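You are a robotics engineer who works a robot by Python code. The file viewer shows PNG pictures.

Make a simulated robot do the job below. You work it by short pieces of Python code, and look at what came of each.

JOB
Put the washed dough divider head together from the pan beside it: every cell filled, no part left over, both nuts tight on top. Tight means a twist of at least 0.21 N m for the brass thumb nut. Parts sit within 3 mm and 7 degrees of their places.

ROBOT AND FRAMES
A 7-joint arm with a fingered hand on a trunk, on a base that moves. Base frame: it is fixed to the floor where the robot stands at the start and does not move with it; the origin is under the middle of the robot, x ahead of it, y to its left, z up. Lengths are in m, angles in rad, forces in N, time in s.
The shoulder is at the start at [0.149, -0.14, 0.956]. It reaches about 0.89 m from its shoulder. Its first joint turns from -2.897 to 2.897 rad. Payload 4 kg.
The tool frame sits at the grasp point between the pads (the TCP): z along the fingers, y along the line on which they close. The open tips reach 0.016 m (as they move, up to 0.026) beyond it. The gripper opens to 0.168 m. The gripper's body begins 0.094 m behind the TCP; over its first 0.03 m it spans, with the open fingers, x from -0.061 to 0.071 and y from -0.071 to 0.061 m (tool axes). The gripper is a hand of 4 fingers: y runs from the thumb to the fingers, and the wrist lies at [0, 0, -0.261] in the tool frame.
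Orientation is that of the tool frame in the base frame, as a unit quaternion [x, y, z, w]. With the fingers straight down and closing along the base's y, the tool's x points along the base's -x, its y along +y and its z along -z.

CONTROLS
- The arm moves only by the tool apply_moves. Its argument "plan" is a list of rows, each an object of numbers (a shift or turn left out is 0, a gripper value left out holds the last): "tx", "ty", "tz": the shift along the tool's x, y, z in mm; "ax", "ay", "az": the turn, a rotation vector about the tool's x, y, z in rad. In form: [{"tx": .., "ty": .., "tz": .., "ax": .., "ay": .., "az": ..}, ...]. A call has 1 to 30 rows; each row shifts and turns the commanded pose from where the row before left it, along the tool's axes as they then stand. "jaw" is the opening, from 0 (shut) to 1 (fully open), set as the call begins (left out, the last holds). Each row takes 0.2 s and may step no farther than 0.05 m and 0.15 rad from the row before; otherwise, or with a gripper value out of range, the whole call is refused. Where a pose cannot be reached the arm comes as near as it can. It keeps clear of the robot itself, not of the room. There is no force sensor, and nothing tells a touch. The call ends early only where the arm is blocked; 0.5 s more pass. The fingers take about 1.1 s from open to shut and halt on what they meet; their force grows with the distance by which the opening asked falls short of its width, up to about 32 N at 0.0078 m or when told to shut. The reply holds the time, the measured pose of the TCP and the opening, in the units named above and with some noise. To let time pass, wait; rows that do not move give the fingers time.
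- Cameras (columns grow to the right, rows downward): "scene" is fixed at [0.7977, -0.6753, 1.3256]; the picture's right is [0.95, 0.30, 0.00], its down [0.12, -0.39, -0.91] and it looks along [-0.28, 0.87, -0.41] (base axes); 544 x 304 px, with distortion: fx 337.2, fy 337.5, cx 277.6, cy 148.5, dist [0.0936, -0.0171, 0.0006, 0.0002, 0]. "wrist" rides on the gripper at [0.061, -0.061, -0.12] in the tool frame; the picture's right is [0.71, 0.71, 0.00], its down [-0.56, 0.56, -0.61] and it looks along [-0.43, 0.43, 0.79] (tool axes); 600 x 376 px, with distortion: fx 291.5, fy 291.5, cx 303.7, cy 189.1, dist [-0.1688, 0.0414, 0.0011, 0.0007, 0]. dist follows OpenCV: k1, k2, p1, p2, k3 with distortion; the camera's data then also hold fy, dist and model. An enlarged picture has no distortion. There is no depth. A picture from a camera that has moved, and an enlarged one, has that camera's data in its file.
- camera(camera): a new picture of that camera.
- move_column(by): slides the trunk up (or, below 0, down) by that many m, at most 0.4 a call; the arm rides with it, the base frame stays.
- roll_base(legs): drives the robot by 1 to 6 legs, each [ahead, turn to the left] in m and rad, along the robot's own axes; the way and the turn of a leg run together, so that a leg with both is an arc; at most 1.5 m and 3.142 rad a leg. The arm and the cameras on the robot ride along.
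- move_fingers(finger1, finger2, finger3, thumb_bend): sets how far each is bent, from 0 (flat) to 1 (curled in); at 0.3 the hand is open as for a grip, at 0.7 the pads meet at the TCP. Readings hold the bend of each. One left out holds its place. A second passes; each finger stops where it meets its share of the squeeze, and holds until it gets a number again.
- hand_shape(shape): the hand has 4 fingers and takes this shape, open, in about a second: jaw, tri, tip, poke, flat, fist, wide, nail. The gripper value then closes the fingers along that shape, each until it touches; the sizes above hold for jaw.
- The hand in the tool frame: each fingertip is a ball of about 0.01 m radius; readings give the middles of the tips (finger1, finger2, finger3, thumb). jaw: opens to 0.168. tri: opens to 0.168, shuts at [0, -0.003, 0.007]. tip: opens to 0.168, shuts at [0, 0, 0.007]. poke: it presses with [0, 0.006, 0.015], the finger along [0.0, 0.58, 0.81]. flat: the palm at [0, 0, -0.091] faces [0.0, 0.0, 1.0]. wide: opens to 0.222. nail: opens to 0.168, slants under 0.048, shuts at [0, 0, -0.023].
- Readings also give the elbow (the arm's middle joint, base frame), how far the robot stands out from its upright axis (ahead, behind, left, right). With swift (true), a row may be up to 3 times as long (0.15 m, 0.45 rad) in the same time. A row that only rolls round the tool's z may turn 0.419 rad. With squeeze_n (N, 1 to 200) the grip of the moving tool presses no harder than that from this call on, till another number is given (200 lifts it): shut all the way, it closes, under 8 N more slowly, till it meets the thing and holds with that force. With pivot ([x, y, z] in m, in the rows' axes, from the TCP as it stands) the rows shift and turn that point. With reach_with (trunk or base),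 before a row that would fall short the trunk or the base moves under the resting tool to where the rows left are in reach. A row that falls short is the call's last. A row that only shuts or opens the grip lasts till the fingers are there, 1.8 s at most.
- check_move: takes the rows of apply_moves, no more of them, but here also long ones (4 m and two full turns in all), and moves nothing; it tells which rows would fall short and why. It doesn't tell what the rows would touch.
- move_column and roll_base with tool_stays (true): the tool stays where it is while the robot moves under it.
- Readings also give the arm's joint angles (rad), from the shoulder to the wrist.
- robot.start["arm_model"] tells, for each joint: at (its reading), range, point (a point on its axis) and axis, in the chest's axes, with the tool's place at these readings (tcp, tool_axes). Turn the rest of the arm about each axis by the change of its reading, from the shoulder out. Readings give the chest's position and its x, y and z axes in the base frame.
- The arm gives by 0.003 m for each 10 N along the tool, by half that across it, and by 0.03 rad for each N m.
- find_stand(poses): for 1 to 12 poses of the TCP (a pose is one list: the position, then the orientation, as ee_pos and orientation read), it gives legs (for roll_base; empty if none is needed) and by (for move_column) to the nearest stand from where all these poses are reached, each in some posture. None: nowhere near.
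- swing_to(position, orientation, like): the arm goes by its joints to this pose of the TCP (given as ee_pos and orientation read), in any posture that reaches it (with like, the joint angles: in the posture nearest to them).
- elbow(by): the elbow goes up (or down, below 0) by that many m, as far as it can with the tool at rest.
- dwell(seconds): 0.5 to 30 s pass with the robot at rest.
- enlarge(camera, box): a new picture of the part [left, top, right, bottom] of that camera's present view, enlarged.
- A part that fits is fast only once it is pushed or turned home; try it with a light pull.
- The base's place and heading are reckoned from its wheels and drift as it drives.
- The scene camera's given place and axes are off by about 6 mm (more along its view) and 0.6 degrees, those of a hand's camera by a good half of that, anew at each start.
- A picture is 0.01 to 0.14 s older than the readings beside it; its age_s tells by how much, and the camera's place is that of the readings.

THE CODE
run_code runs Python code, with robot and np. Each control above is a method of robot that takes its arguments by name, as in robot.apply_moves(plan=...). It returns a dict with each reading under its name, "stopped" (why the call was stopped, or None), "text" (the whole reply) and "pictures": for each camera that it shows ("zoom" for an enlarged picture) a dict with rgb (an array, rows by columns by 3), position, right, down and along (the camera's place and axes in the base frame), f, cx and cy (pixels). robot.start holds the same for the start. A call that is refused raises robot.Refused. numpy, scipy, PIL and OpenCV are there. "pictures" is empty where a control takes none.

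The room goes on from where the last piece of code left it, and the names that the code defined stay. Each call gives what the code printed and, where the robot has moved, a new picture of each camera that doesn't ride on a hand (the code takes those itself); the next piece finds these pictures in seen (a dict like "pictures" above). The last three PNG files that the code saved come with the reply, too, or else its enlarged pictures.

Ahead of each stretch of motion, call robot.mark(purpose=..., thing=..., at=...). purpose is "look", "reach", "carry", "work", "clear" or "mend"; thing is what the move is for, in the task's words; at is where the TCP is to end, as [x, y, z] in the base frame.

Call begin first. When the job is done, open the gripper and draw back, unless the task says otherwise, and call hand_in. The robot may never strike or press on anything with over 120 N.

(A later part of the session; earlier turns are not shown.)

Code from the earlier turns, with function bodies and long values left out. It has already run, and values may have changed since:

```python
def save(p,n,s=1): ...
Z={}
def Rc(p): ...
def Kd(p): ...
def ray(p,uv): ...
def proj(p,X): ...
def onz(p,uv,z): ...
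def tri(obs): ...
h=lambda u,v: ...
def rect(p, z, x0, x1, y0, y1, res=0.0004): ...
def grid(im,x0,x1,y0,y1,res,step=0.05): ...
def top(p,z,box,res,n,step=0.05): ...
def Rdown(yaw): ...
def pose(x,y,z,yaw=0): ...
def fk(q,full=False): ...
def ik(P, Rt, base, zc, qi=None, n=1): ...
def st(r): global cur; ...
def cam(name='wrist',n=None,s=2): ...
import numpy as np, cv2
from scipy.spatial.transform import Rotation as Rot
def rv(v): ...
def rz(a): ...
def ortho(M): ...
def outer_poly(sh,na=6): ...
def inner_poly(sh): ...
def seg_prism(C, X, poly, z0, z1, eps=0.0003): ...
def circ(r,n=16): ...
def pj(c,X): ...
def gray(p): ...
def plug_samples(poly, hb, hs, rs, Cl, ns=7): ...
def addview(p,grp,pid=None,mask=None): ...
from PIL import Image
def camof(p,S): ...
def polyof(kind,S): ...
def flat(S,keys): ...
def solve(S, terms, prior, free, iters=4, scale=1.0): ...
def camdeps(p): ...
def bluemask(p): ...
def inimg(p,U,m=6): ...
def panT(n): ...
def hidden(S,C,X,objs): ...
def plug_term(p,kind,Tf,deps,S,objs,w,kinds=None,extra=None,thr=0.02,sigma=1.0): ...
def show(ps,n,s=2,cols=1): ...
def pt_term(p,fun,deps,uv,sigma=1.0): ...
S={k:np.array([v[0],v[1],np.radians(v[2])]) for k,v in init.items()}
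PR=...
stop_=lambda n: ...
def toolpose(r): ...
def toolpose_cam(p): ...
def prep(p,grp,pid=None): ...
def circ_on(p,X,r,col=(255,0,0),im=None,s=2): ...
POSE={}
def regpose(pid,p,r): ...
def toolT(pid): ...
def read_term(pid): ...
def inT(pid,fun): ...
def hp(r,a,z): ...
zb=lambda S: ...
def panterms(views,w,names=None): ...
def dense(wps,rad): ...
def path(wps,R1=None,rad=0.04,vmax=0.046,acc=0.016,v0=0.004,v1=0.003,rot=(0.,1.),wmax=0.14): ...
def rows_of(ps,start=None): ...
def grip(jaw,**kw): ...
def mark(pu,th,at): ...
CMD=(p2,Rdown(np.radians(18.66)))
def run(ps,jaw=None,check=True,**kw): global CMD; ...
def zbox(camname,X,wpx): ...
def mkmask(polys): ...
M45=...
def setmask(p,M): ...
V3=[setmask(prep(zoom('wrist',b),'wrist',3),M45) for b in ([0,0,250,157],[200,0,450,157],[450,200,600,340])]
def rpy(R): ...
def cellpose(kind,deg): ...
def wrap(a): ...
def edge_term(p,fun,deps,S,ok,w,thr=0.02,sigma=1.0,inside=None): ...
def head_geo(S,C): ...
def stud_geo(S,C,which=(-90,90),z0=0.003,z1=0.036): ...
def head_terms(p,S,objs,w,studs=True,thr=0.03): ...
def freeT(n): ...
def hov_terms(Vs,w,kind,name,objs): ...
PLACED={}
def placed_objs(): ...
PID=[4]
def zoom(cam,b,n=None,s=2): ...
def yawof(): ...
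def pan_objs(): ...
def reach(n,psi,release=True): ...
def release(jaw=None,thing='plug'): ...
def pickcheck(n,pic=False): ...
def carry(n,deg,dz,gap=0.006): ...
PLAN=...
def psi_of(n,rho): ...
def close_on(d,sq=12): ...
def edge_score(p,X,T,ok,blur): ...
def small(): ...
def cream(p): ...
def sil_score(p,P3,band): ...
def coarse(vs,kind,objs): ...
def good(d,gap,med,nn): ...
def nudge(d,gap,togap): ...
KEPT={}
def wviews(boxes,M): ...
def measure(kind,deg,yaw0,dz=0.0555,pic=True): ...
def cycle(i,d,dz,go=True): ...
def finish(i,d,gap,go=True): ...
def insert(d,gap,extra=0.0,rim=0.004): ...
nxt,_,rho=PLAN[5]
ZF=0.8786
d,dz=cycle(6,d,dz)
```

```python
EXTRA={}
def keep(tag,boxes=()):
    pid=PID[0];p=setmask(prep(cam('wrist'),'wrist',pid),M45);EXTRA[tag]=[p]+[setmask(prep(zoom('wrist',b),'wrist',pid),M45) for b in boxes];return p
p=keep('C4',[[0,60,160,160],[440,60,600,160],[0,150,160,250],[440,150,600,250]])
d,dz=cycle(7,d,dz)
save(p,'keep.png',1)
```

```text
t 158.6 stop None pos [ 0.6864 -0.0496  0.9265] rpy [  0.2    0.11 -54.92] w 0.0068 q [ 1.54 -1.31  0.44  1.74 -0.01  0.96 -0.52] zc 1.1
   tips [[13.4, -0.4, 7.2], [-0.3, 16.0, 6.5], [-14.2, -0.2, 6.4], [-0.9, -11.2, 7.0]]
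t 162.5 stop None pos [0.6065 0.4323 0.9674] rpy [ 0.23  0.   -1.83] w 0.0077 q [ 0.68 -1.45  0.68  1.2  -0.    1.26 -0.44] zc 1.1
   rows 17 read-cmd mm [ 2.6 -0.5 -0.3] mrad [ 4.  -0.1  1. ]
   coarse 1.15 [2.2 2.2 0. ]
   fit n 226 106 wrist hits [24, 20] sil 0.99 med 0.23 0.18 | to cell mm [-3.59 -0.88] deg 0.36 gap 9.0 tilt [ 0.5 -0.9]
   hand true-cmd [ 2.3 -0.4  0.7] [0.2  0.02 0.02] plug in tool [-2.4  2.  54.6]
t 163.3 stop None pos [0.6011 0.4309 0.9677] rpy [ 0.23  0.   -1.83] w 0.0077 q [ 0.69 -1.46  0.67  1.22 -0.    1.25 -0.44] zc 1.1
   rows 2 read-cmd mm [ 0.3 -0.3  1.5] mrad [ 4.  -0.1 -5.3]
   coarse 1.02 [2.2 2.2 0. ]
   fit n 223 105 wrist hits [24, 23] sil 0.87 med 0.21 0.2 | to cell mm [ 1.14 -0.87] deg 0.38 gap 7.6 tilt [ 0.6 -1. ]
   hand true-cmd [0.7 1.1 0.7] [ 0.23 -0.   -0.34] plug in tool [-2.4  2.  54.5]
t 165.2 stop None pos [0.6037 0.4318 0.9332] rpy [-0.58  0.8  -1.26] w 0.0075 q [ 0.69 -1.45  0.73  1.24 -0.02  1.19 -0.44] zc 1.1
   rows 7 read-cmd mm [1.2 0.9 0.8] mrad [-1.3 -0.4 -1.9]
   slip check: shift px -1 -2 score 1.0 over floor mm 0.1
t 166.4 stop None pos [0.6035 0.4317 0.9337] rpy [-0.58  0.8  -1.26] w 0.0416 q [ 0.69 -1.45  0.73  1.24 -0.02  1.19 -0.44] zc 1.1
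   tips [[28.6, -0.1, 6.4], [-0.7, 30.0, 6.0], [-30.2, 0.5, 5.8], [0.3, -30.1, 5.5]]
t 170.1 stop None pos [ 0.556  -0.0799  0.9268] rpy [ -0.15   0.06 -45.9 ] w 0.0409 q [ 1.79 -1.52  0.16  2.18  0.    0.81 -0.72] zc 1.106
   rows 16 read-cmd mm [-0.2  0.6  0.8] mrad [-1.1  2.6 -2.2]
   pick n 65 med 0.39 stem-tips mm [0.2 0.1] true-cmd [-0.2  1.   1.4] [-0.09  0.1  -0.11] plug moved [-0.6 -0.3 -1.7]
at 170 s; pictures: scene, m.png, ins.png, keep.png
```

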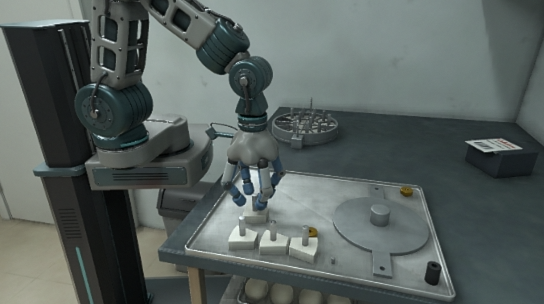

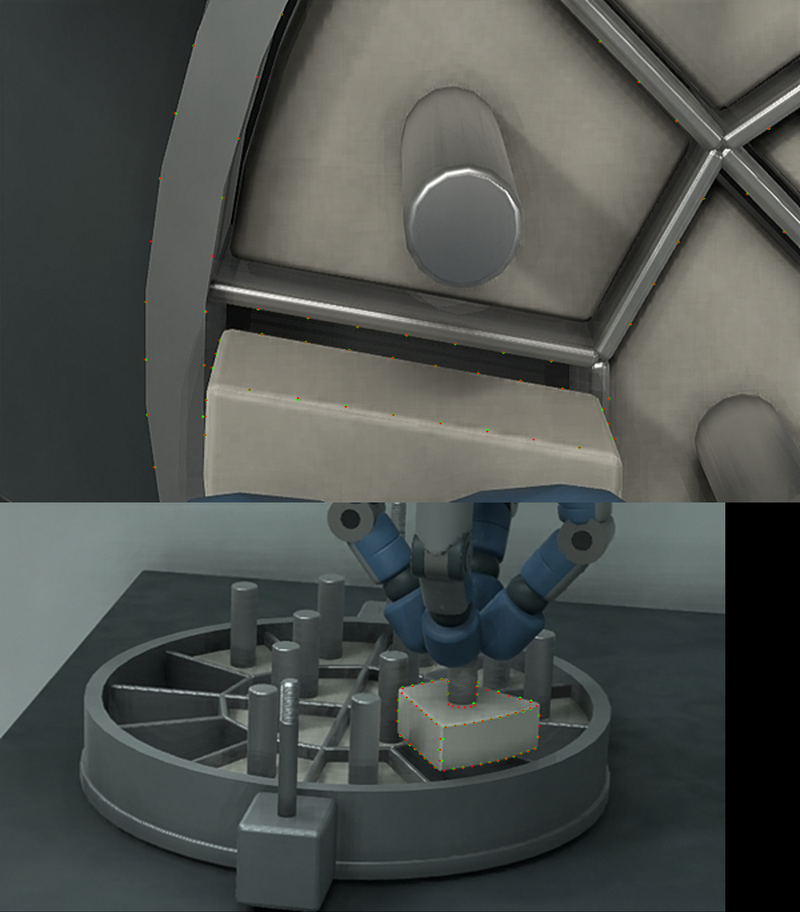

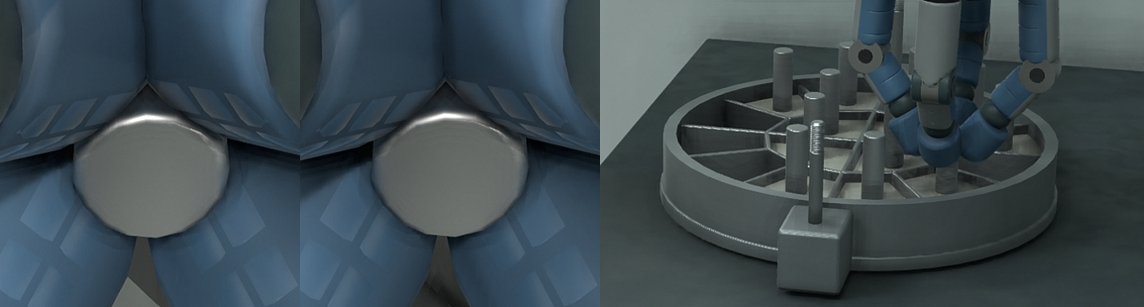

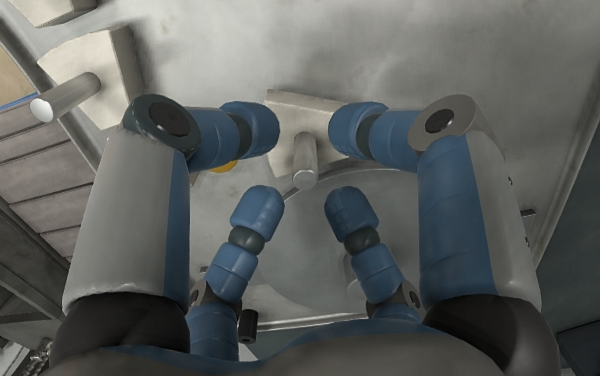

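```python
p=keep('C2',[[440,0,600,100],[0,0,200,125]])
d,dz=cycle(8,d,dz)
```

```text
t 172.0 stop None pos [ 0.556  -0.0802  0.9263] rpy [ -0.15   0.06 -45.9 ] w 0.0074 q [ 1.79 -1.52  0.16  2.18  0.    0.81 -0.72] zc 1.106
   tips [[12.6, -0.3, 7.7], [0.0, 14.2, 7.2], [-13.0, 0.4, 7.7], [0.5, -13.1, 5.4]]
t 176.3 stop None pos [0.4529 0.512  0.968 ] rpy [ 1.000e-01  6.000e-02 -6.185e+01] w 0.0077 q [ 0.57 -1.69  0.74  1.12  0.    1.28  0.95] zc 1.109
   rows 19 read-cmd mm [ 1.3  2.  -0. ] mrad [ 1.7 -1.   0.8]
   coarse 1.15 [0.4 0.4 1. ]
   fit n 193 119 wrist hits [32, 27] sil 0.95 med 0.33 0.42 | to cell mm [-1.14 -2.08] deg 0.33 gap 9.3 tilt [0.4 1. ]
   hand true-cmd [1.8 2.6 1.6] [0.2  0.   0.04] plug in tool [ 0.1  0.4 55.5]
t 178.3 stop None pos [0.45   0.51   0.9337] rpy [  0.55  -0.47 -61.85] w 0.0078 q [ 0.59 -1.72  0.78  1.18  0.03  1.19  0.94] zc 1.109
   rows 7 read-cmd mm [0.  1.1 1.2] mrad [ 3.4  1.9 -5. ]
   slip check: shift px -1 2 score 0.99 over floor mm -0.4
t 179.4 stop None pos [0.4508 0.5084 0.9342] rpy [  0.55  -0.47 -61.85] w 0.0402 q [ 0.59 -1.72  0.78  1.18  0.03  1.19  0.94] zc 1.109
   tips [[28.9, -0.2, 5.7], [-0.5, 29.2, 6.9], [-30.4, -0.5, 8.0], [-0.5, -30.3, 8.0]]
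t 184.0 stop None pos [ 0.6889 -0.1586  0.9263] rpy [ 4.000e-02 -1.100e-01 -4.133e+01] w 0.0402 q [ 1.69 -1.21  0.55  1.59  0.    1.   -1.  ] zc 1.107
   rows 21 read-cmd mm [-0.6  0.3  0.3] mrad [-0.7 -1.9  0.4]
   pick n 101 med 0.45 stem-tips mm [0.3 0. ] true-cmd [0.2 1.4 0.8] [ 0.15 -0.16 -0.04] plug moved [-0.2 -0.   2.4]
at 184 s; pictures: scene, m.png, ins.png
```

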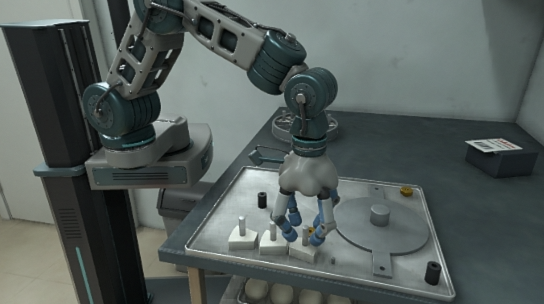

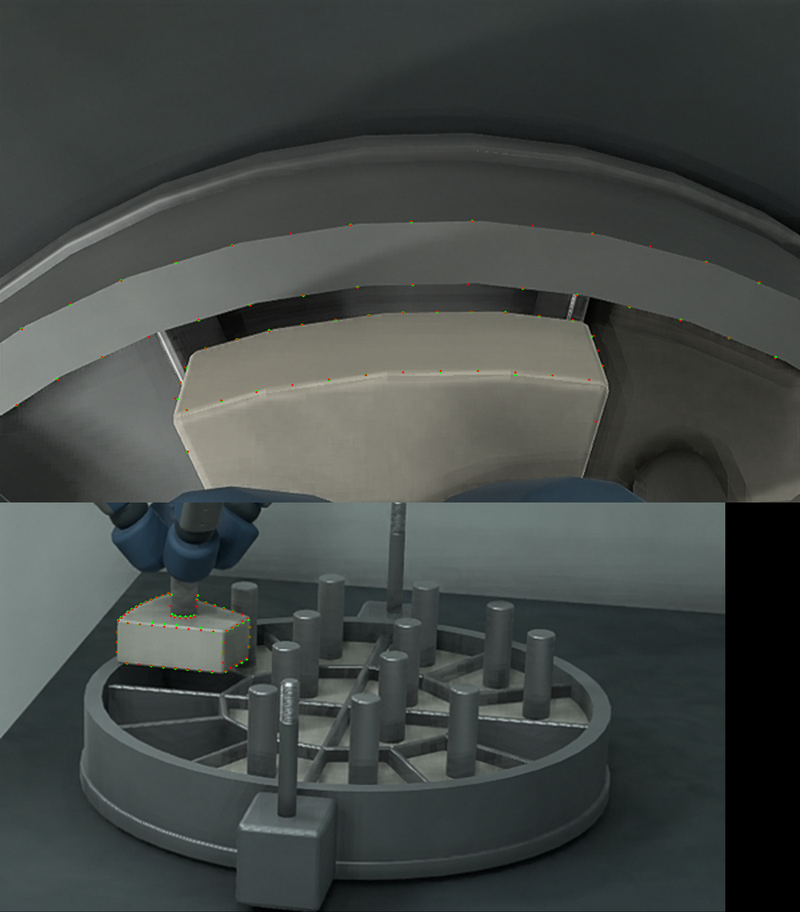

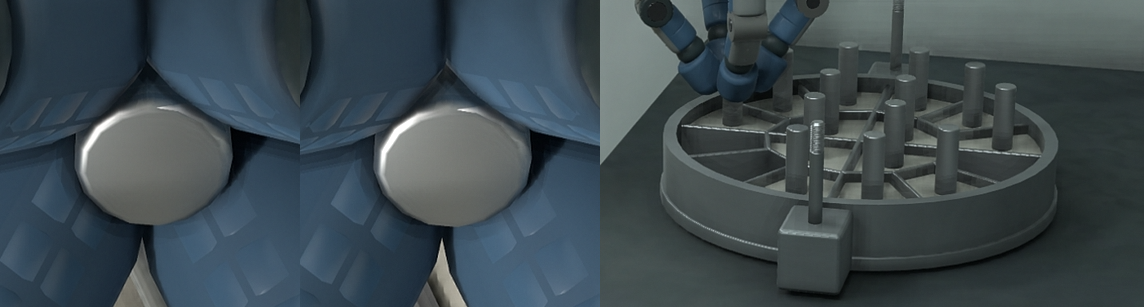

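```python
p=keep('D4',[[440,0,600,100],[440,100,600,200],[440,200,600,300],[230,200,390,340]]);
d,dz=cycle(9,d,dz)
save(p,'keep.png',1)
```

```text
t 185.8 stop None pos [ 0.6889 -0.1584  0.9264] rpy [ 4.000e-02 -1.100e-01 -4.147e+01] w 0.0067 q [ 1.69 -1.22  0.55  1.59  0.    1.   -1.  ] zc 1.107
   tips [[13.0, 0.1, 6.4], [0.5, 17.4, 5.3], [-13.4, 0.8, 6.6], [0.1, -10.3, 6.0]]
t 190.3 stop None pos [0.6252 0.4741 0.9691] rpy [ 1.000e-01  5.000e-02 -5.713e+01] w 0.0072 q [ 0.54 -1.3   0.79  1.03  0.    1.32  0.51] zc 1.109
   rows 20 read-cmd mm [0.6 0.5 1.7] mrad [ 1.8 -1.  -4.1]
   coarse 1.04 [ 2.8  1.6 -1. ]
   fit n 229 89 wrist hits [20, 16] sil 0.94 med 0.19 0.2 | to cell mm [-1.31 -1.34] deg 0.2 gap 8.5 tilt [-0.3  1.2]
   hand true-cmd [0.2 0.9 1.5] [ 0.04  0.09 -0.08] plug in tool [-0.2  2.6 55.6]
t 191.3 stop None pos [0.6235 0.4737 0.9677] rpy [  0.     0.   -56.72] w 0.007 q [ 0.54 -1.31  0.79  1.04  0.    1.31  0.51] zc 1.109
   rows 2 read-cmd mm [0.7 1.6 1.3] mrad [-0.  -0.  -0.4]
   coarse 0.88 [ 3.4  0.4 -1. ]
   fit n 239 98 wrist hits [22, 19] sil 0.7 med 0.24 0.34 | to cell mm [-0.91  0.28] deg -0.02 gap 7.6 tilt [-1.3  1. ]
   hand true-cmd [1.2 1.2 1.7] [ 0.04  0.07 -0.25] plug in tool [-0.8  2.7 55.7]
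t 193.2 stop None pos [0.622  0.4719 0.9351] rpy [  1.21   0.66 -56.97] w 0.0075 q [ 0.6  -1.37  0.82  1.09  0.    1.21  0.52] zc 1.106
   rows 7 read-cmd mm [0.9 0.5 2.5] mrad [ 2.   3.7 -4.4]
   slip check: shift px 1 1 score 0.99 over floor mm 0.8
t 194.4 stop None pos [0.622  0.4718 0.935 ] rpy [  1.21   0.66 -56.97] w 0.0411 q [ 0.6  -1.37  0.82  1.09  0.    1.21  0.52] zc 1.106
   tips [[28.9, -0.6, 7.2], [0.8, 29.7, 6.2], [-29.0, 1.0, 5.7], [-0.4, -29.8, 6.1]]
t 198.7 stop None pos [ 0.6252 -0.1608  0.9272] rpy [  0.11   0.04 -36.36] w 0.041 q [ 1.82 -1.32  0.41  1.82 -0.    0.91 -1.1 ] zc 1.109
   rows 19 read-cmd mm [-0.6  2.5  1.2] mrad [ 1.9 -0.6 -1.2]
   pick n 124 med 0.39 stem-tips mm [ 1.4 -1.4] true-cmd [-0.9  2.8  1.6] [ 0.26 -0.1  -0.07] plug moved [-0.1 -0.  -1.6]
at 199 s; pictures: scene, m.png, ins.png, keep.png
```

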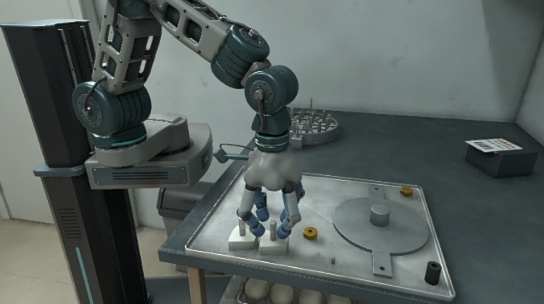

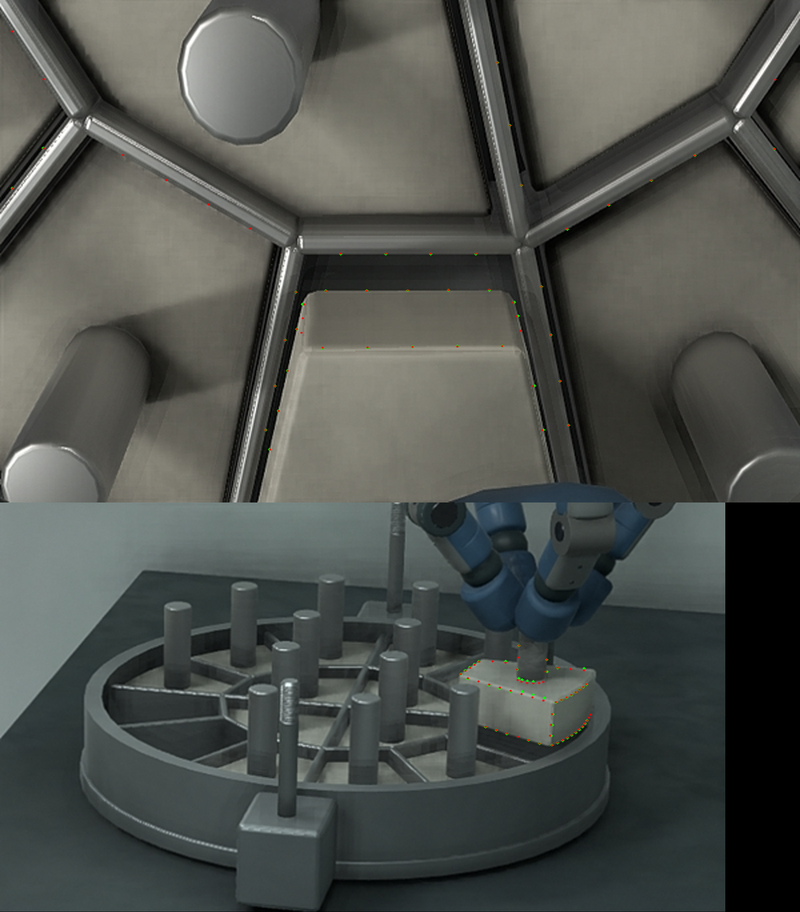

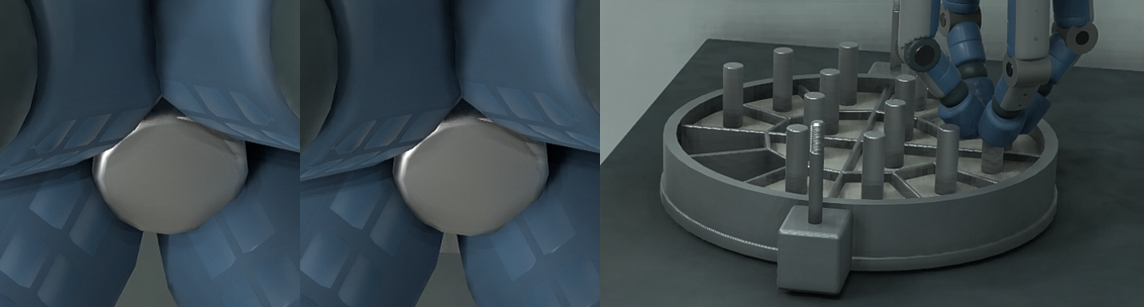

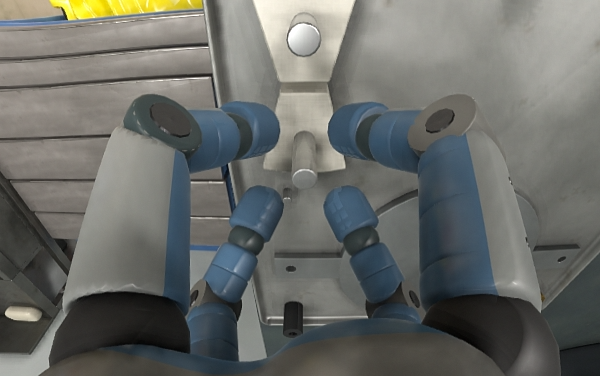

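```python
p=keep('D3',[[440,0,600,100],[440,100,600,200],[230,200,390,340]]);
d,dz=cycle(10,d,dz)
```

```text
t 200.4 stop None pos [ 0.6265 -0.1641  0.9271] rpy [  0.11   0.04 -36.47] w 0.0084 q [ 1.82 -1.32  0.41  1.81 -0.    0.92 -1.1 ] zc 1.109
   rows 6 read-cmd mm [-0.7  0.7  1.1] mrad [ 1.9 -0.6 -3.1]
   tips [[12.2, 0.7, 6.3], [0.6, 15.6, 7.1], [-15.8, -0.4, 6.2], [0.1, -13.0, 6.7]]
t 204.8 stop None pos [0.4796 0.4272 0.9718] rpy [0.13 0.22 8.02] w 0.0074 q [ 0.82 -1.82  0.56  1.4  -0.01  1.17 -0.36] zc 1.106
   rows 19 read-cmd mm [0.5 1.2 3.5] mrad [ 1.7  4.1 -1.4]
   coarse 0.92 [1.6 2.2 0. ]
   fit n 202 109 wrist hits [31, 21] sil 0.8 med 0.25 0.2 | to cell mm [-2.38 -2.43] deg 1.02 gap 9.9 tilt [ 0.6 -0.3]
   hand true-cmd [1.7 1.1 2.3] [ 0.18  0.17 -0.09] plug in tool [-2.4  1.8 55.8]
t 205.3 stop None pos [0.4782 0.4248 0.9697] rpy [0.37 0.32 8.95] w 0.0074 q [ 0.82 -1.83  0.56  1.42 -0.01  1.16 -0.38] zc 1.106
   rows 2 read-cmd mm [1.3 1.2 3.8] mrad [ 5.5  6.5 -3.2]
   coarse 0.96 [2.2 2.2 0. ]
   fit n 205 113 wrist hits [31, 26] sil 0.82 med 0.22 0.24 | to cell mm [-0.64 -0.37] deg 0.0 gap 8.0 tilt [ 0.6 -0. ]
   hand true-cmd [2.3 1.2 3.2] [ 0.36  0.26 -0.1 ] plug in tool [-2.4  1.9 56.3]
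t 207.0 stop None pos [0.477  0.4252 0.936 ] rpy [0.25 0.21 8.95] w 0.0071 q [ 0.86 -1.87  0.63  1.43 -0.01  1.08 -0.38] zc 1.106
   rows 6 read-cmd mm [0.2 2.  4.3] mrad [ 3.7  4.3 -3.2]
   slip check: shift px 0 -1 score 1.0 over floor mm 1.1
t 208.2 stop None pos [0.477  0.4253 0.9359] rpy [0.25 0.21 8.95] w 0.0405 q [ 0.86 -1.87  0.63  1.43 -0.01  1.08 -0.38] zc 1.106
   tips [[29.4, 0.2, 7.4], [0.0, 29.6, 6.6], [-30.5, -0.3, 7.1], [0.1, -29.3, 5.6]]
t 212.3 stop None pos [ 0.5621 -0.1683  0.9278] rpy [  0.08  -0.21 -40.86] w 0.0404 q [ 1.93 -1.4   0.27  2.02  0.    0.86 -1.06] zc 1.106
   rows 18 read-cmd mm [-0.1 -0.5  1.8] mrad [-1.4 -3.7  2.7]
   pick n 58 med 0.42 stem-tips mm [0.1 0.1] true-cmd [-0.   1.2  3. ] [ 0.03 -0.16  0.1 ] plug moved [-0.6 -0.2  3.3]
at 212 s; pictures: scene, m.png, ins.png
```

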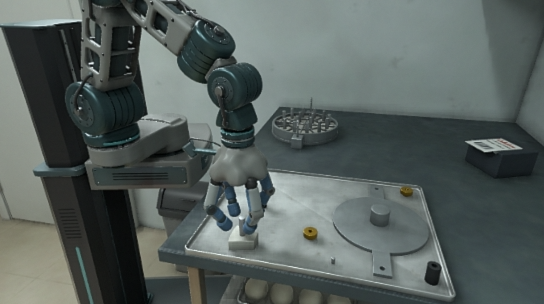

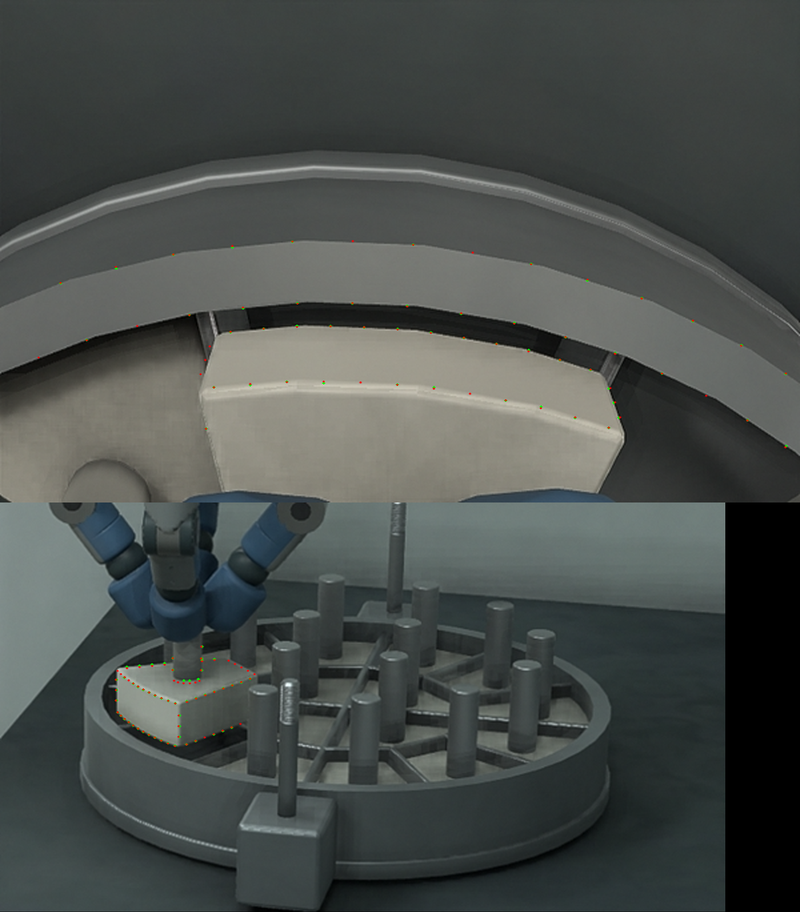

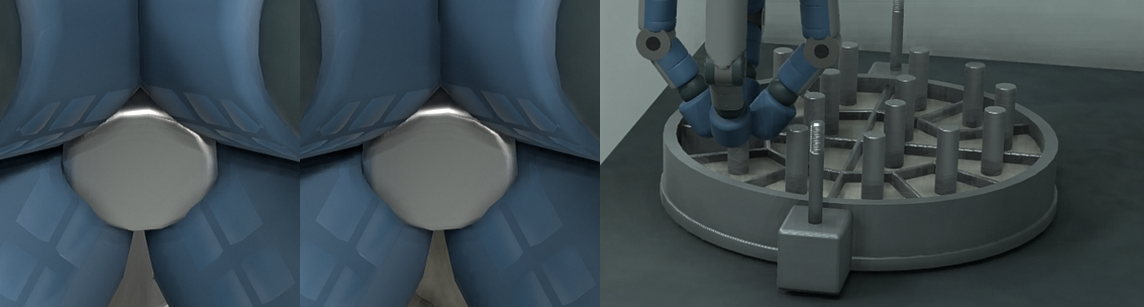

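```python
p=keep('D2',[[440,0,600,100],[440,100,600,200],[230,200,390,340]]);
d,dz=cycle(11,d,dz)
for k,b in dict(s1=[222,175,312,226],n1=[270,208,360,259],s2=[385,246,475,297],n2=[355,168,445,219],knob=[335,192,425,243],tab1=[335,240,425,291]).items():
    Z[k]=prep(zoom('scene',b),'scene')
def sheet(ps,n,cols=2,s=1):
    for p in ps: p.setdefault('dbg',[])
    show(ps,n,s,cols)
sheet([Z[k] for k in ('s1','n1','s2','n2','knob','tab1')],'parts')
```

```text
t 214.0 stop None pos [ 0.5623 -0.1682  0.9278] rpy [  0.08  -0.21 -40.86] w 0.0099 q [ 1.93 -1.4   0.27  2.02  0.    0.86 -1.06] zc 1.106
   tips [[14.2, -0.2, 7.5], [0.2, 12.4, 7.5], [-12.9, 0.4, 6.7], [-0.6, -15.1, 6.3]]
t 218.6 stop None pos [0.4543 0.4661 0.9716] rpy [ -0.05   0.22 -27.18] w 0.0096 q [ 0.74 -1.83  0.65  1.26 -0.01  1.23  0.33] zc 1.106
   rows 20 read-cmd mm [0.2 1.8 2.3] mrad [ 0.9  3.9 -5.1]
   coarse 1.0 [ 0.4 -2.6 -1. ]
   fit n 186 112 wrist hits [34, 23] sil 0.84 med 0.23 0.17 | to cell mm [1.45 1.81] deg -0.17 gap 8.5 tilt [-0.6  0.3]
   hand true-cmd [-0.2  1.6  2.5] [-0.02  0.24 -0.28] plug in tool [-1.3 -2.3 58.4]
t 219.2 stop None pos [0.4548 0.4679 0.9708] rpy [ -0.08   0.33 -27.18] w 0.0096 q [ 0.73 -1.82  0.66  1.25 -0.01  1.24  0.33] zc 1.106
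   rows 2 read-cmd mm [-0.1  1.5  2.5] mrad [ 1.4  5.8 -2. ]
   coarse 0.98 [-0.2 -2.6 -1. ]
   fit n 182 107 wrist hits [34, 22] sil 0.78 med 0.23 0.29 | to cell mm [-0.34 -0.61] deg 0.02 gap 8.0 tilt [-0.4  0.3]
   hand true-cmd [1.2 1.7 1.9] [-0.04  0.22 -0.16] plug in tool [-0.8 -2.2 57.4]
t 220.8 stop None pos [0.4542 0.4674 0.9363] rpy [ -0.05   0.22 -27.18] w 0.0097 q [ 0.75 -1.83  0.7   1.29 -0.01  1.15  0.32] zc 1.106
   rows 6 read-cmd mm [-0.4  1.4  2.3] mrad [ 0.9  3.9 -2.3]
   slip check: shift px 0 2 score 1.0 over floor mm 0.3
at 221 s; pictures: scene, m.png, ins.png, parts.png
```

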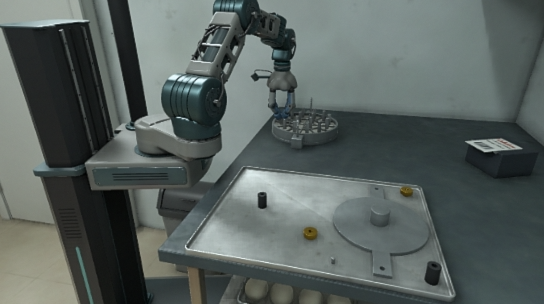

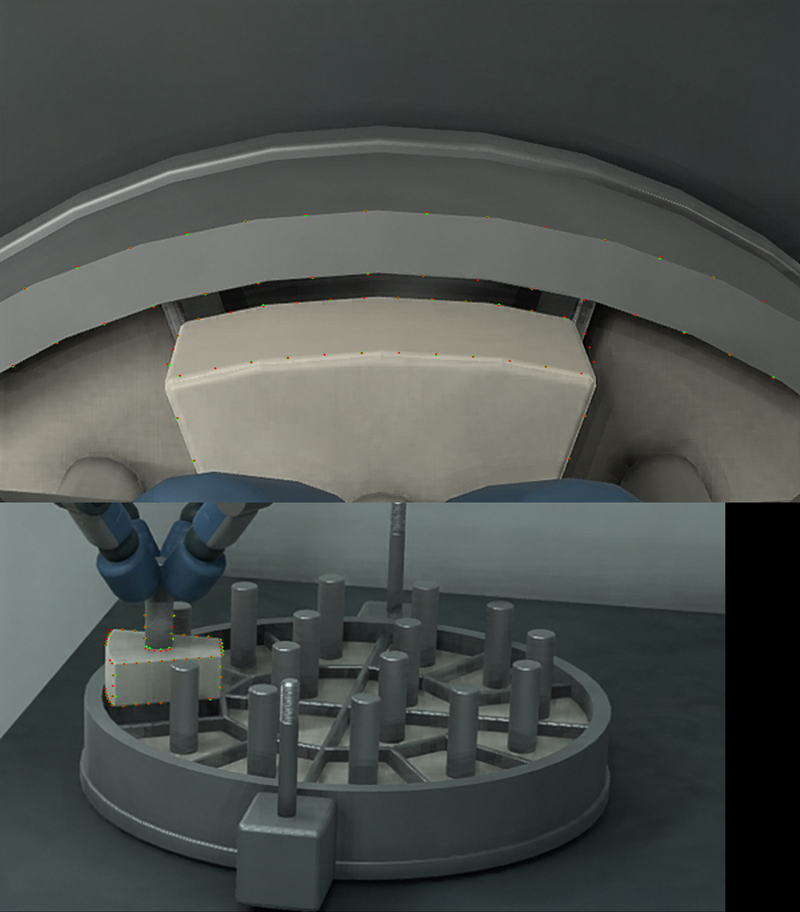

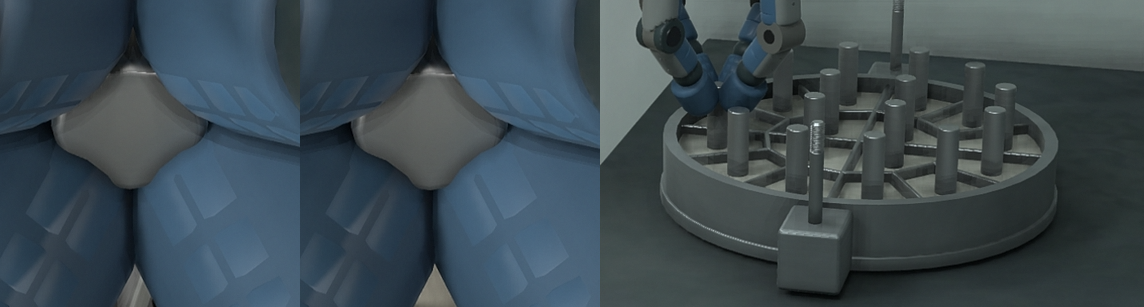

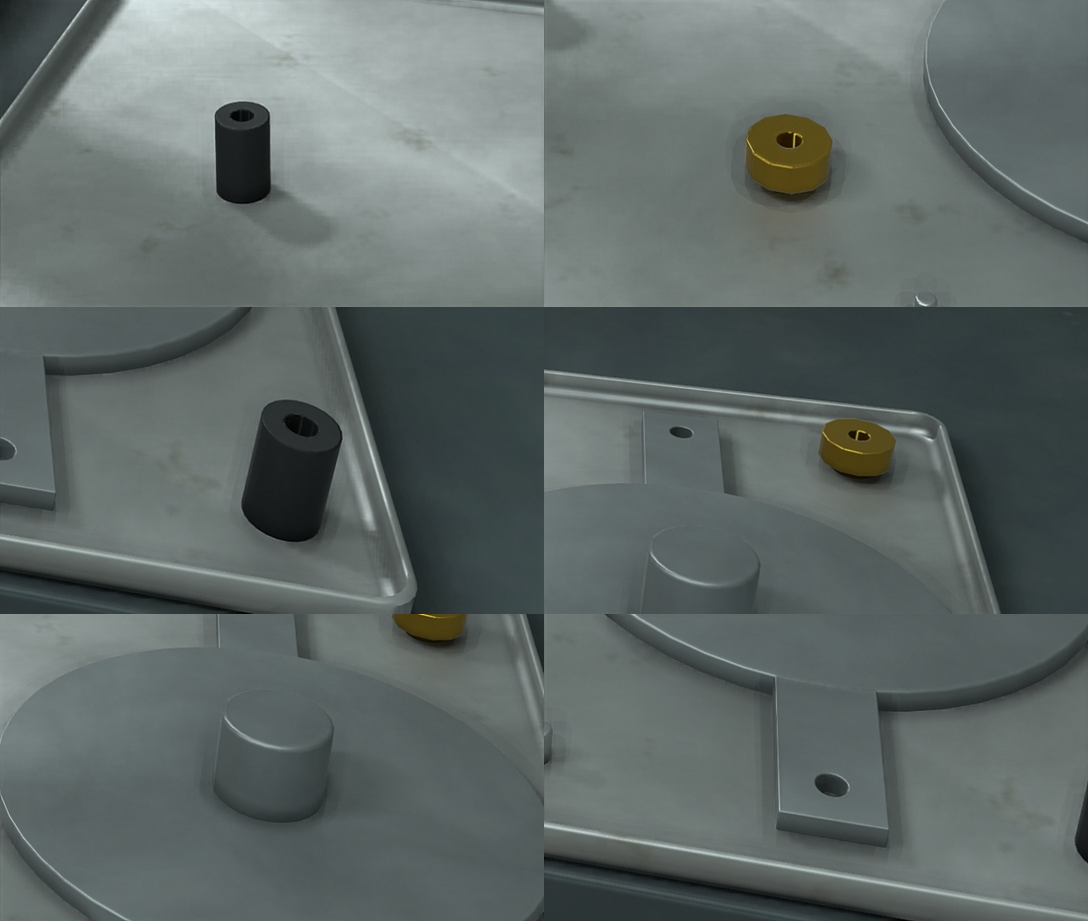

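```python
src5=r'''
def cyl_pts(r,z0,z1,Cl,parts,n=14):
    a0=np.arctan2(Cl[1],Cl[0]);d=np.hypot(Cl[0],Cl[1]);da=np.arccos(min(r/max(d,1e-6),1));X=[];T=[]
    def arc(t,z): X.append(np.c_[r*np.cos(t),r*np.sin(t),np.full(len(t),z)]);T.append(np.c_[-np.sin(t),np.cos(t),0*t])
    if 's' in parts:
        for sg in (-1,1): X.append(np.c_[np.tile(r*np.array([np.cos(a0+sg*da),np.sin(a0+sg*da)]),(8,1)),z0+(z1-z0)*np.linspace(.12,.88,8)]);T.append(np.tile([0,0,1.],(8,1)))
    if 'f' in parts: arc(a0+np.pi+np.linspace(-1.45,1.45,n),z1)
    if 'n' in parts: arc(a0+np.linspace(-1.3,1.3,n),z1)
    if 'b' in parts: arc(a0+np.linspace(-1,1,n)*min(1.3,da*.9),z0)
    if 'm' in parts: arc(a0+np.linspace(-.6,.6,6),z0)
    return np.vstack(X),np.vstack(T)
def cyl_term(p,Tf,geo,deps,S,w,thr=0.015,occl=None,sigma=1.0):
    # geo(S)-> list of (r,z0,z1,parts[,x,y])
    def fun(S,c):
        R,t=Tf(S);Cl=(c[1]-t)@R;XX=[];TT=[]
        for g in geo(S):
            o=np.r_[g[4:6],0] if len(g)>4 else np.zeros(3)
            X,T=cyl_pts(g[0],g[1],g[2],Cl-o,g[3],g[6] if len(g)>6 else 14);XX.append(X+o);TT.append(T)
        return np.vstack(XX)@R.T+t,np.vstack(TT)@R.T
    c=camof(p,S);X,T=fun(S,c);ok=np.ones(len(X),bool) if occl is None else ~occl(c,X)
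    return edge_term(p,fun,deps,S,ok,w,thr,sigma)
def line_term(p,Tf,geo,deps,S,w,thr=0.01):
    def fun(S,c):
        R,t=Tf(S);XX=[];TT=[]
        for A,B in geo(S):
            A=np.array(A);B=np.array(B);XX.append(A+np.linspace(.1,.9,6)[:,None]*(B-A));TT.append(np.tile((B-A)/np.linalg.norm(B-A),(6,1)))
        return np.vstack(XX)@R.T+t,np.vstack(TT)@R.T
    c=camof(p,S);X,T=fun(S,c)
    return edge_term(p,fun,deps,S,np.ones(len(X),bool),w,thr)
'''
open('/workdir/runs/start0/vis5.py','w').write(src5); exec(src5)
def onzc(p,uv,z):
    R,c,f,fy,cx,cy,dd=camof(p,S);assert dd is None
    v=R@np.array([(uv[0]-cx)/f,(uv[1]-cy)/fy,1]);return c+v*(z-c[2])/v[2]
def tric(obs):
    A=np.zeros((3,3));b=np.zeros(3);L=[]
    for p,uv in obs:
        c=camof(p,S)[1];v=onzc(p,uv,0.5)-c;v/=np.linalg.norm(v);M=np.eye(3)-np.outer(v,v);A+=M;b+=M@c;L.append((c,v))
    X=np.linalg.solve(A,b);return X.round(4),[round(float(np.linalg.norm(np.cross(X-c,v)))*1000,2) for c,v in L]
print('s1 top',tric([(Z['s1'],(242,116)),(Z['w2'],h(290,339)),(Z['w3'],h(839,126))]))
print('n1 top',tric([(Z['n1'],(789-544,140)),(Z['w3'],h(388,184))]))
prep(Z['nut1'],'wrist',1)
print('n2 top',tric([(Z['n2'],(859-544,436-307)),(Z['w3'],h(616,661))]))
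print('far hole',tric([(Z['n2'],(681-544,432-307)),(Z['w3'],h(705,583))]))
print('s2 top',onzc(Z['s2'],(301,426-307),0.9037),'near hole',onzc(Z['tab1'],(832-544,785-614),0.8777))
sheet([EXTRA['D4'][4],EXTRA['D3'][3],EXTRA['D4'][2],EXTRA['D4'][3],V3[0],Z['nut1']],'ex')
```

```text
s1 top (array([ 0.5558, -0.0285,  0.9038]), [0.01, 0.09, 0.1])
n1 top (array([ 0.6903, -0.1073,  0.886 ]), [0.08, 0.08])
n2 top (array([0.8861, 0.1329, 0.886 ]), [0.16, 0.16])
far hole (array([0.8142, 0.1278, 0.8779]), [0.02, 0.02])
s2 top [ 0.91591516 -0.15437727  0.9037    ] near hole [ 0.83448497 -0.16038062  0.8777    ]
at 221 s; pictures: ex.png
```

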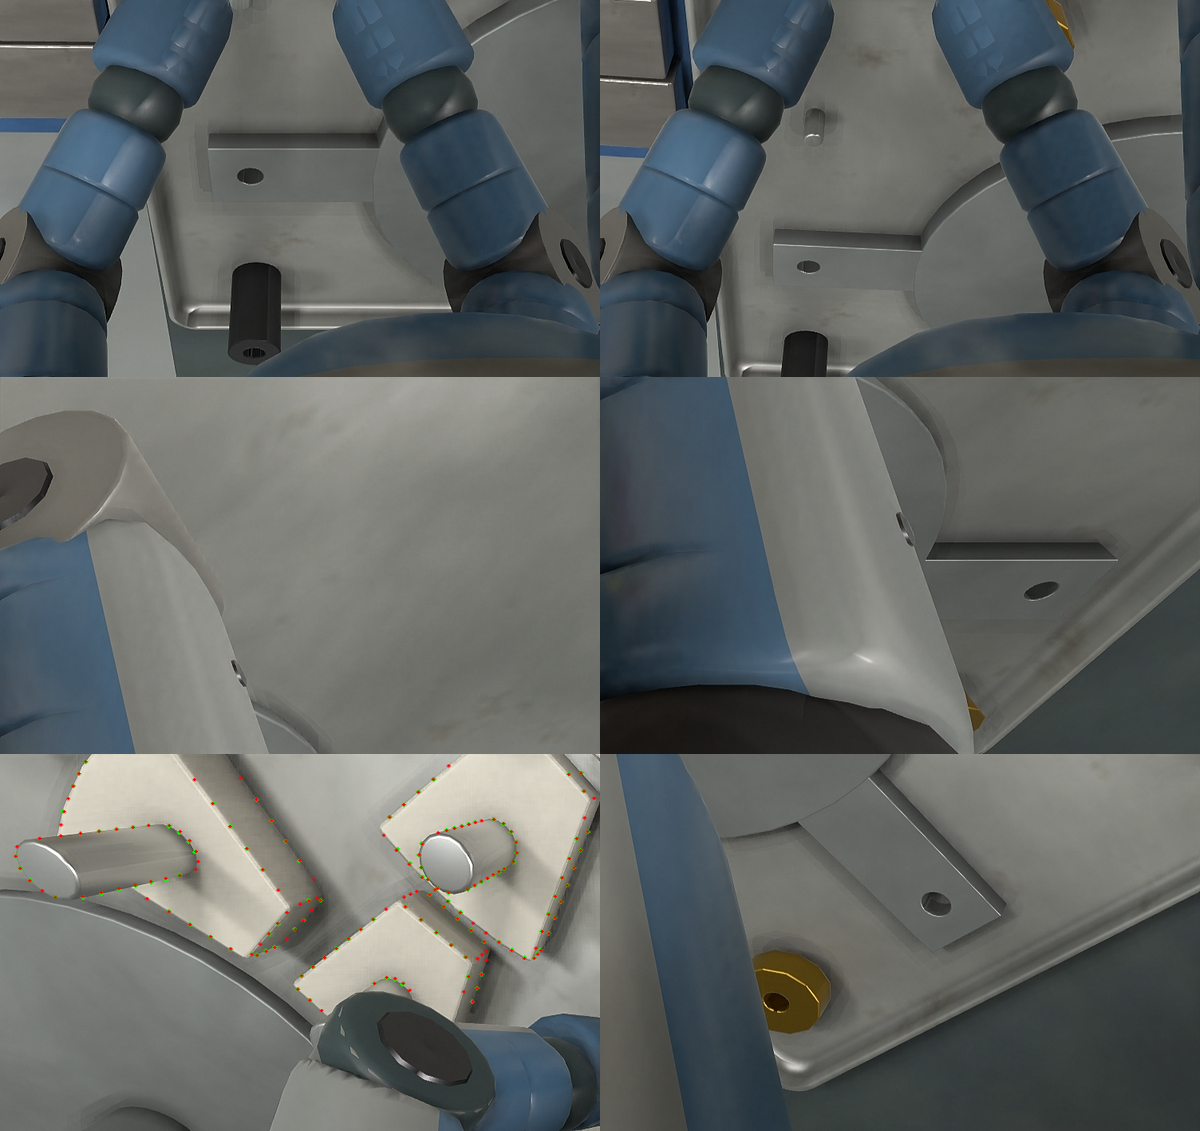

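```python
S.update(s1=np.array([.5558,-.0285]),s2=np.array([.9159,-.1544]),n1=np.array([.6903,-.1073]),n2=np.array([.8861,.1329]),sd=np.array([.0103,.0043,.032]),nd=np.array([.0135,.0042,.0143,.004,.009]),
 plate=np.array([.8243,-.0163,np.arctan2(.1278+.1604,.8142-.8345)]),pd=np.array([.1,.006,.1445,.005,.016,.16,.018,.032]))
upT=lambda n:(lambda S:(np.eye(3),np.r_[S[n],S['z0'][0]]))
sgeo=lambda S:[(S['sd'][0],0,S['sd'][2],'sfnb'),(S['sd'][1],0,S['sd'][2],'fn')]
ngeo=lambda S:[(S['nd'][0],S['nd'][3],S['nd'][2],'sfnb'),(S['nd'][1],0,S['nd'][2],'fn')]
def pgeo(S):
    R,t,hs,rh,hw,L,rk,hk=S['pd']
    return [(R,0,t,'fnb',0,0,30),(rh,0,t,'fn',hs,0),(rh,0,t,'fn',-hs,0),(rk,t,hk,'snb')]
def plines(S):
    R,t,hs,rh,hw,L,rk,hk=S['pd'];o=[]
    for a in (1,-1): o+=[([a*(R+.003),hw,t],[a*L,hw,t]),([a*(R+.003),-hw,t],[a*L,-hw,t]),([a*L,-hw,t],[a*L,hw,t])]
    return o
SV=dict(s1=[Z['s1'],Z['w2'],Z['w3']],s2=[Z['s2'],EXTRA['D4'][4]],n1=[Z['n1'],Z['w3']],n2=[Z['n2'],Z['w3'],Z['nut1']])
PV=[Z['knob'],Z['tab1'],Z['n2'],Z['s2'],Z['n1'],Z['nut1'],EXTRA['D4'][4],EXTRA['D3'][3],EXTRA['D4'][3],V3[0]]
for w in (8,5,3,2):
    for p in PV+sum(SV.values(),[]): p['dbg']=[]
    t=[]
    for n,vs in SV.items():
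        for p in vs: t.append(cyl_term(p,upT(n),sgeo if n[0]=='s' else ngeo,[n,'sd' if n[0]=='s' else 'nd'],S,w if p['grp']=='scene' else min(w,4)))
    for p in PV:
        t.append(cyl_term(p,panT('plate'),pgeo,['plate','pd'],S,w));t.append(line_term(p,panT('plate'),plines,['plate','pd'],S,w))
    t=[q for q in t if q]
    r_,sd=solve(S,t,PR,['s1','s2','n1','n2','sd','nd','plate','pd'],iters=3,scale=w/3)
for k in ['s1','s2','n1','n2','sd','nd','plate','pd']: print(k,(S[k]*1000).round(2),(sd[k]*1000).round(2))
sheet([Z[k] for k in ('s1','n1','s2','n2','knob','tab1')],'parts')
print({k:np.round(POSE[k]['r']['ee_pos'],3).tolist() for k in KEPT})
```

```text
s1 [555.63 -28.9 ] [0.07 0.08]
s2 [ 915.7  -155.27] [0.06 0.1 ]
n1 [ 690.24 -107.46] [0.08 0.11]
n2 [885.92 132.8 ] [0.1  0.12]
sd [10.88  4.39 32.92] [0.04 0.06 0.08]
nd [14.2   3.82 14.51  3.4   9.  ] [6.0e-02 8.0e-02 9.0e-02 1.4e-01 1.0e+02]
plate [ 824.39  -16.73 1638.62] [0.04 0.06 0.34]
pd [ 99.59   6.64 144.72   4.74  15.85 159.62  19.38  37.63] [0.06 0.05 0.06 0.04 0.07 0.1  0.07 0.15]
{23: [0.52, 0.406, 0.968], 24: [0.613, 0.012, 0.924], 25: [0.598, 0.56, 0.968], 26: [0.487, 0.002, 0.926], 27: [0.622, 0.519, 0.968], 28: [0.492, -0.071, 0.926], 29: [0.472, 0.551, 0.968], 30: [0.686, -0.049, 0.927], 31: [0.606, 0.432, 0.967], 32: [0.601, 0.431, 0.968], 33: [0.556, -0.08, 0.927], 34: [0.453, 0.512, 0.968], 35: [0.689, -0.159, 0.926], 36: [0.625, 0.474, 0.969], 37: [0.624, 0.474, 0.968], 38: [0.625, -0.161, 0.927], 39: [0.48, 0.427, 0.972], 40: [0.478, 0.425, 0.97], 41: [0.562, -0.168, 0.928], 42: [0.454, 0.466, 0.972], 43: [0.455, 0.468, 0.971]}
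at 221 s; pictures: parts.png
```

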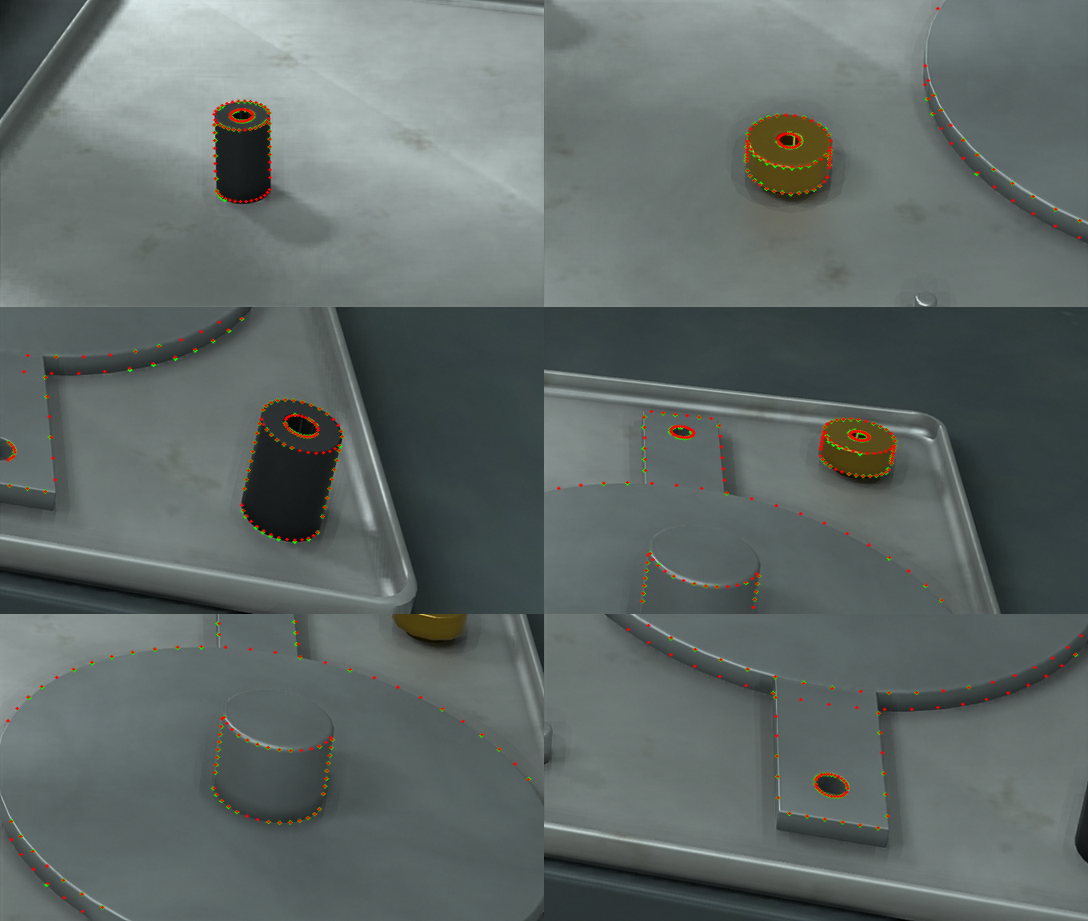

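```python
FS=prep(zoom('scene',[262,94,352,145]),'scene');FS2=prep(zoom('scene',[262,104,352,155]),'scene')
def studT(a):
    def f(S):
        aa=S['head'][2]+np.radians(a);return np.eye(3),np.r_[S['head'][:2]+S['hr'][3]*np.array([np.cos(aa),np.sin(aa)]),0]
    return f
S['st']=np.array([.0029,.0039,.001])
stgeo=lambda S:[(S['st'][0],0,S['hz'][3],'fn'),(S['st'][1],S['hz'][2],S['hz'][3]-S['st'][2],'f')]
v=KEPT[23][0]
print(tric([(v,(124*.75,87*.75)),(Z['head2'],h(441,274))]), studT(-90)(S)[1],S['hz'])
for w in (9,5,3):
    t=[];v['dbg']=[]
    t.append(cyl_term(v,studT(-90),stgeo,['hr','hz','st'],S,w))
    t.append(cyl_term(v,studT(-90),lambda S:[(S['hr'][4],S['hz'][2]+.012,S['hz'][2]+.04,'s')],['hr','hz'],S,w))
    for p in (Z['head2'],FS):
        p['dbg']=[]
        for a in (-90,90): t.append(cyl_term(p,studT(a),lambda S:[(S['hr'][4],S['hz'][2]+.03,S['hz'][2]+.043,'s'),(S['st'][0],0,S['hz'][3],'f')],['hr','hz','st'],S,min(w,3)))
    t=[q for q in t if q]
    pr={**PR,'hr':(S['hr'].copy(),[1e-6,1e-6,1e-6,.002,.0005]),'hz':(S['hz'].copy(),[1e-6,1e-6,1e-6,.002])}
    r_,sd=solve(S,t,pr,['hr','hz','st'],iters=3,scale=w/3)
for k in ['hr','hz','st']: print(k,(S[k]*1000).round(2),(sd[k]*1000).round(2))
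print(studT(-90)(S)[1],studT(90)(S)[1])
sheet([v,FS],'st',1,2)
```

```text
(array([0.547 , 0.3478, 0.9647]), [0.33, 0.33]) [0.54711766 0.34874951 0.        ] [0.90484647 0.90873011 0.90589874 0.96401076]
hr [ 58.83 113.53 121.65 144.27   3.92] [0.   0.   0.   0.04 0.04]
hz [904.85 908.73 905.9  963.03] [0.   0.   0.   0.12]
st [3.3  4.04 2.78] [0.03 0.08 0.39]
[0.54712385 0.34863557 0.        ] [0.53148402 0.63674142 0.        ]
at 221 s; pictures: st.png
```

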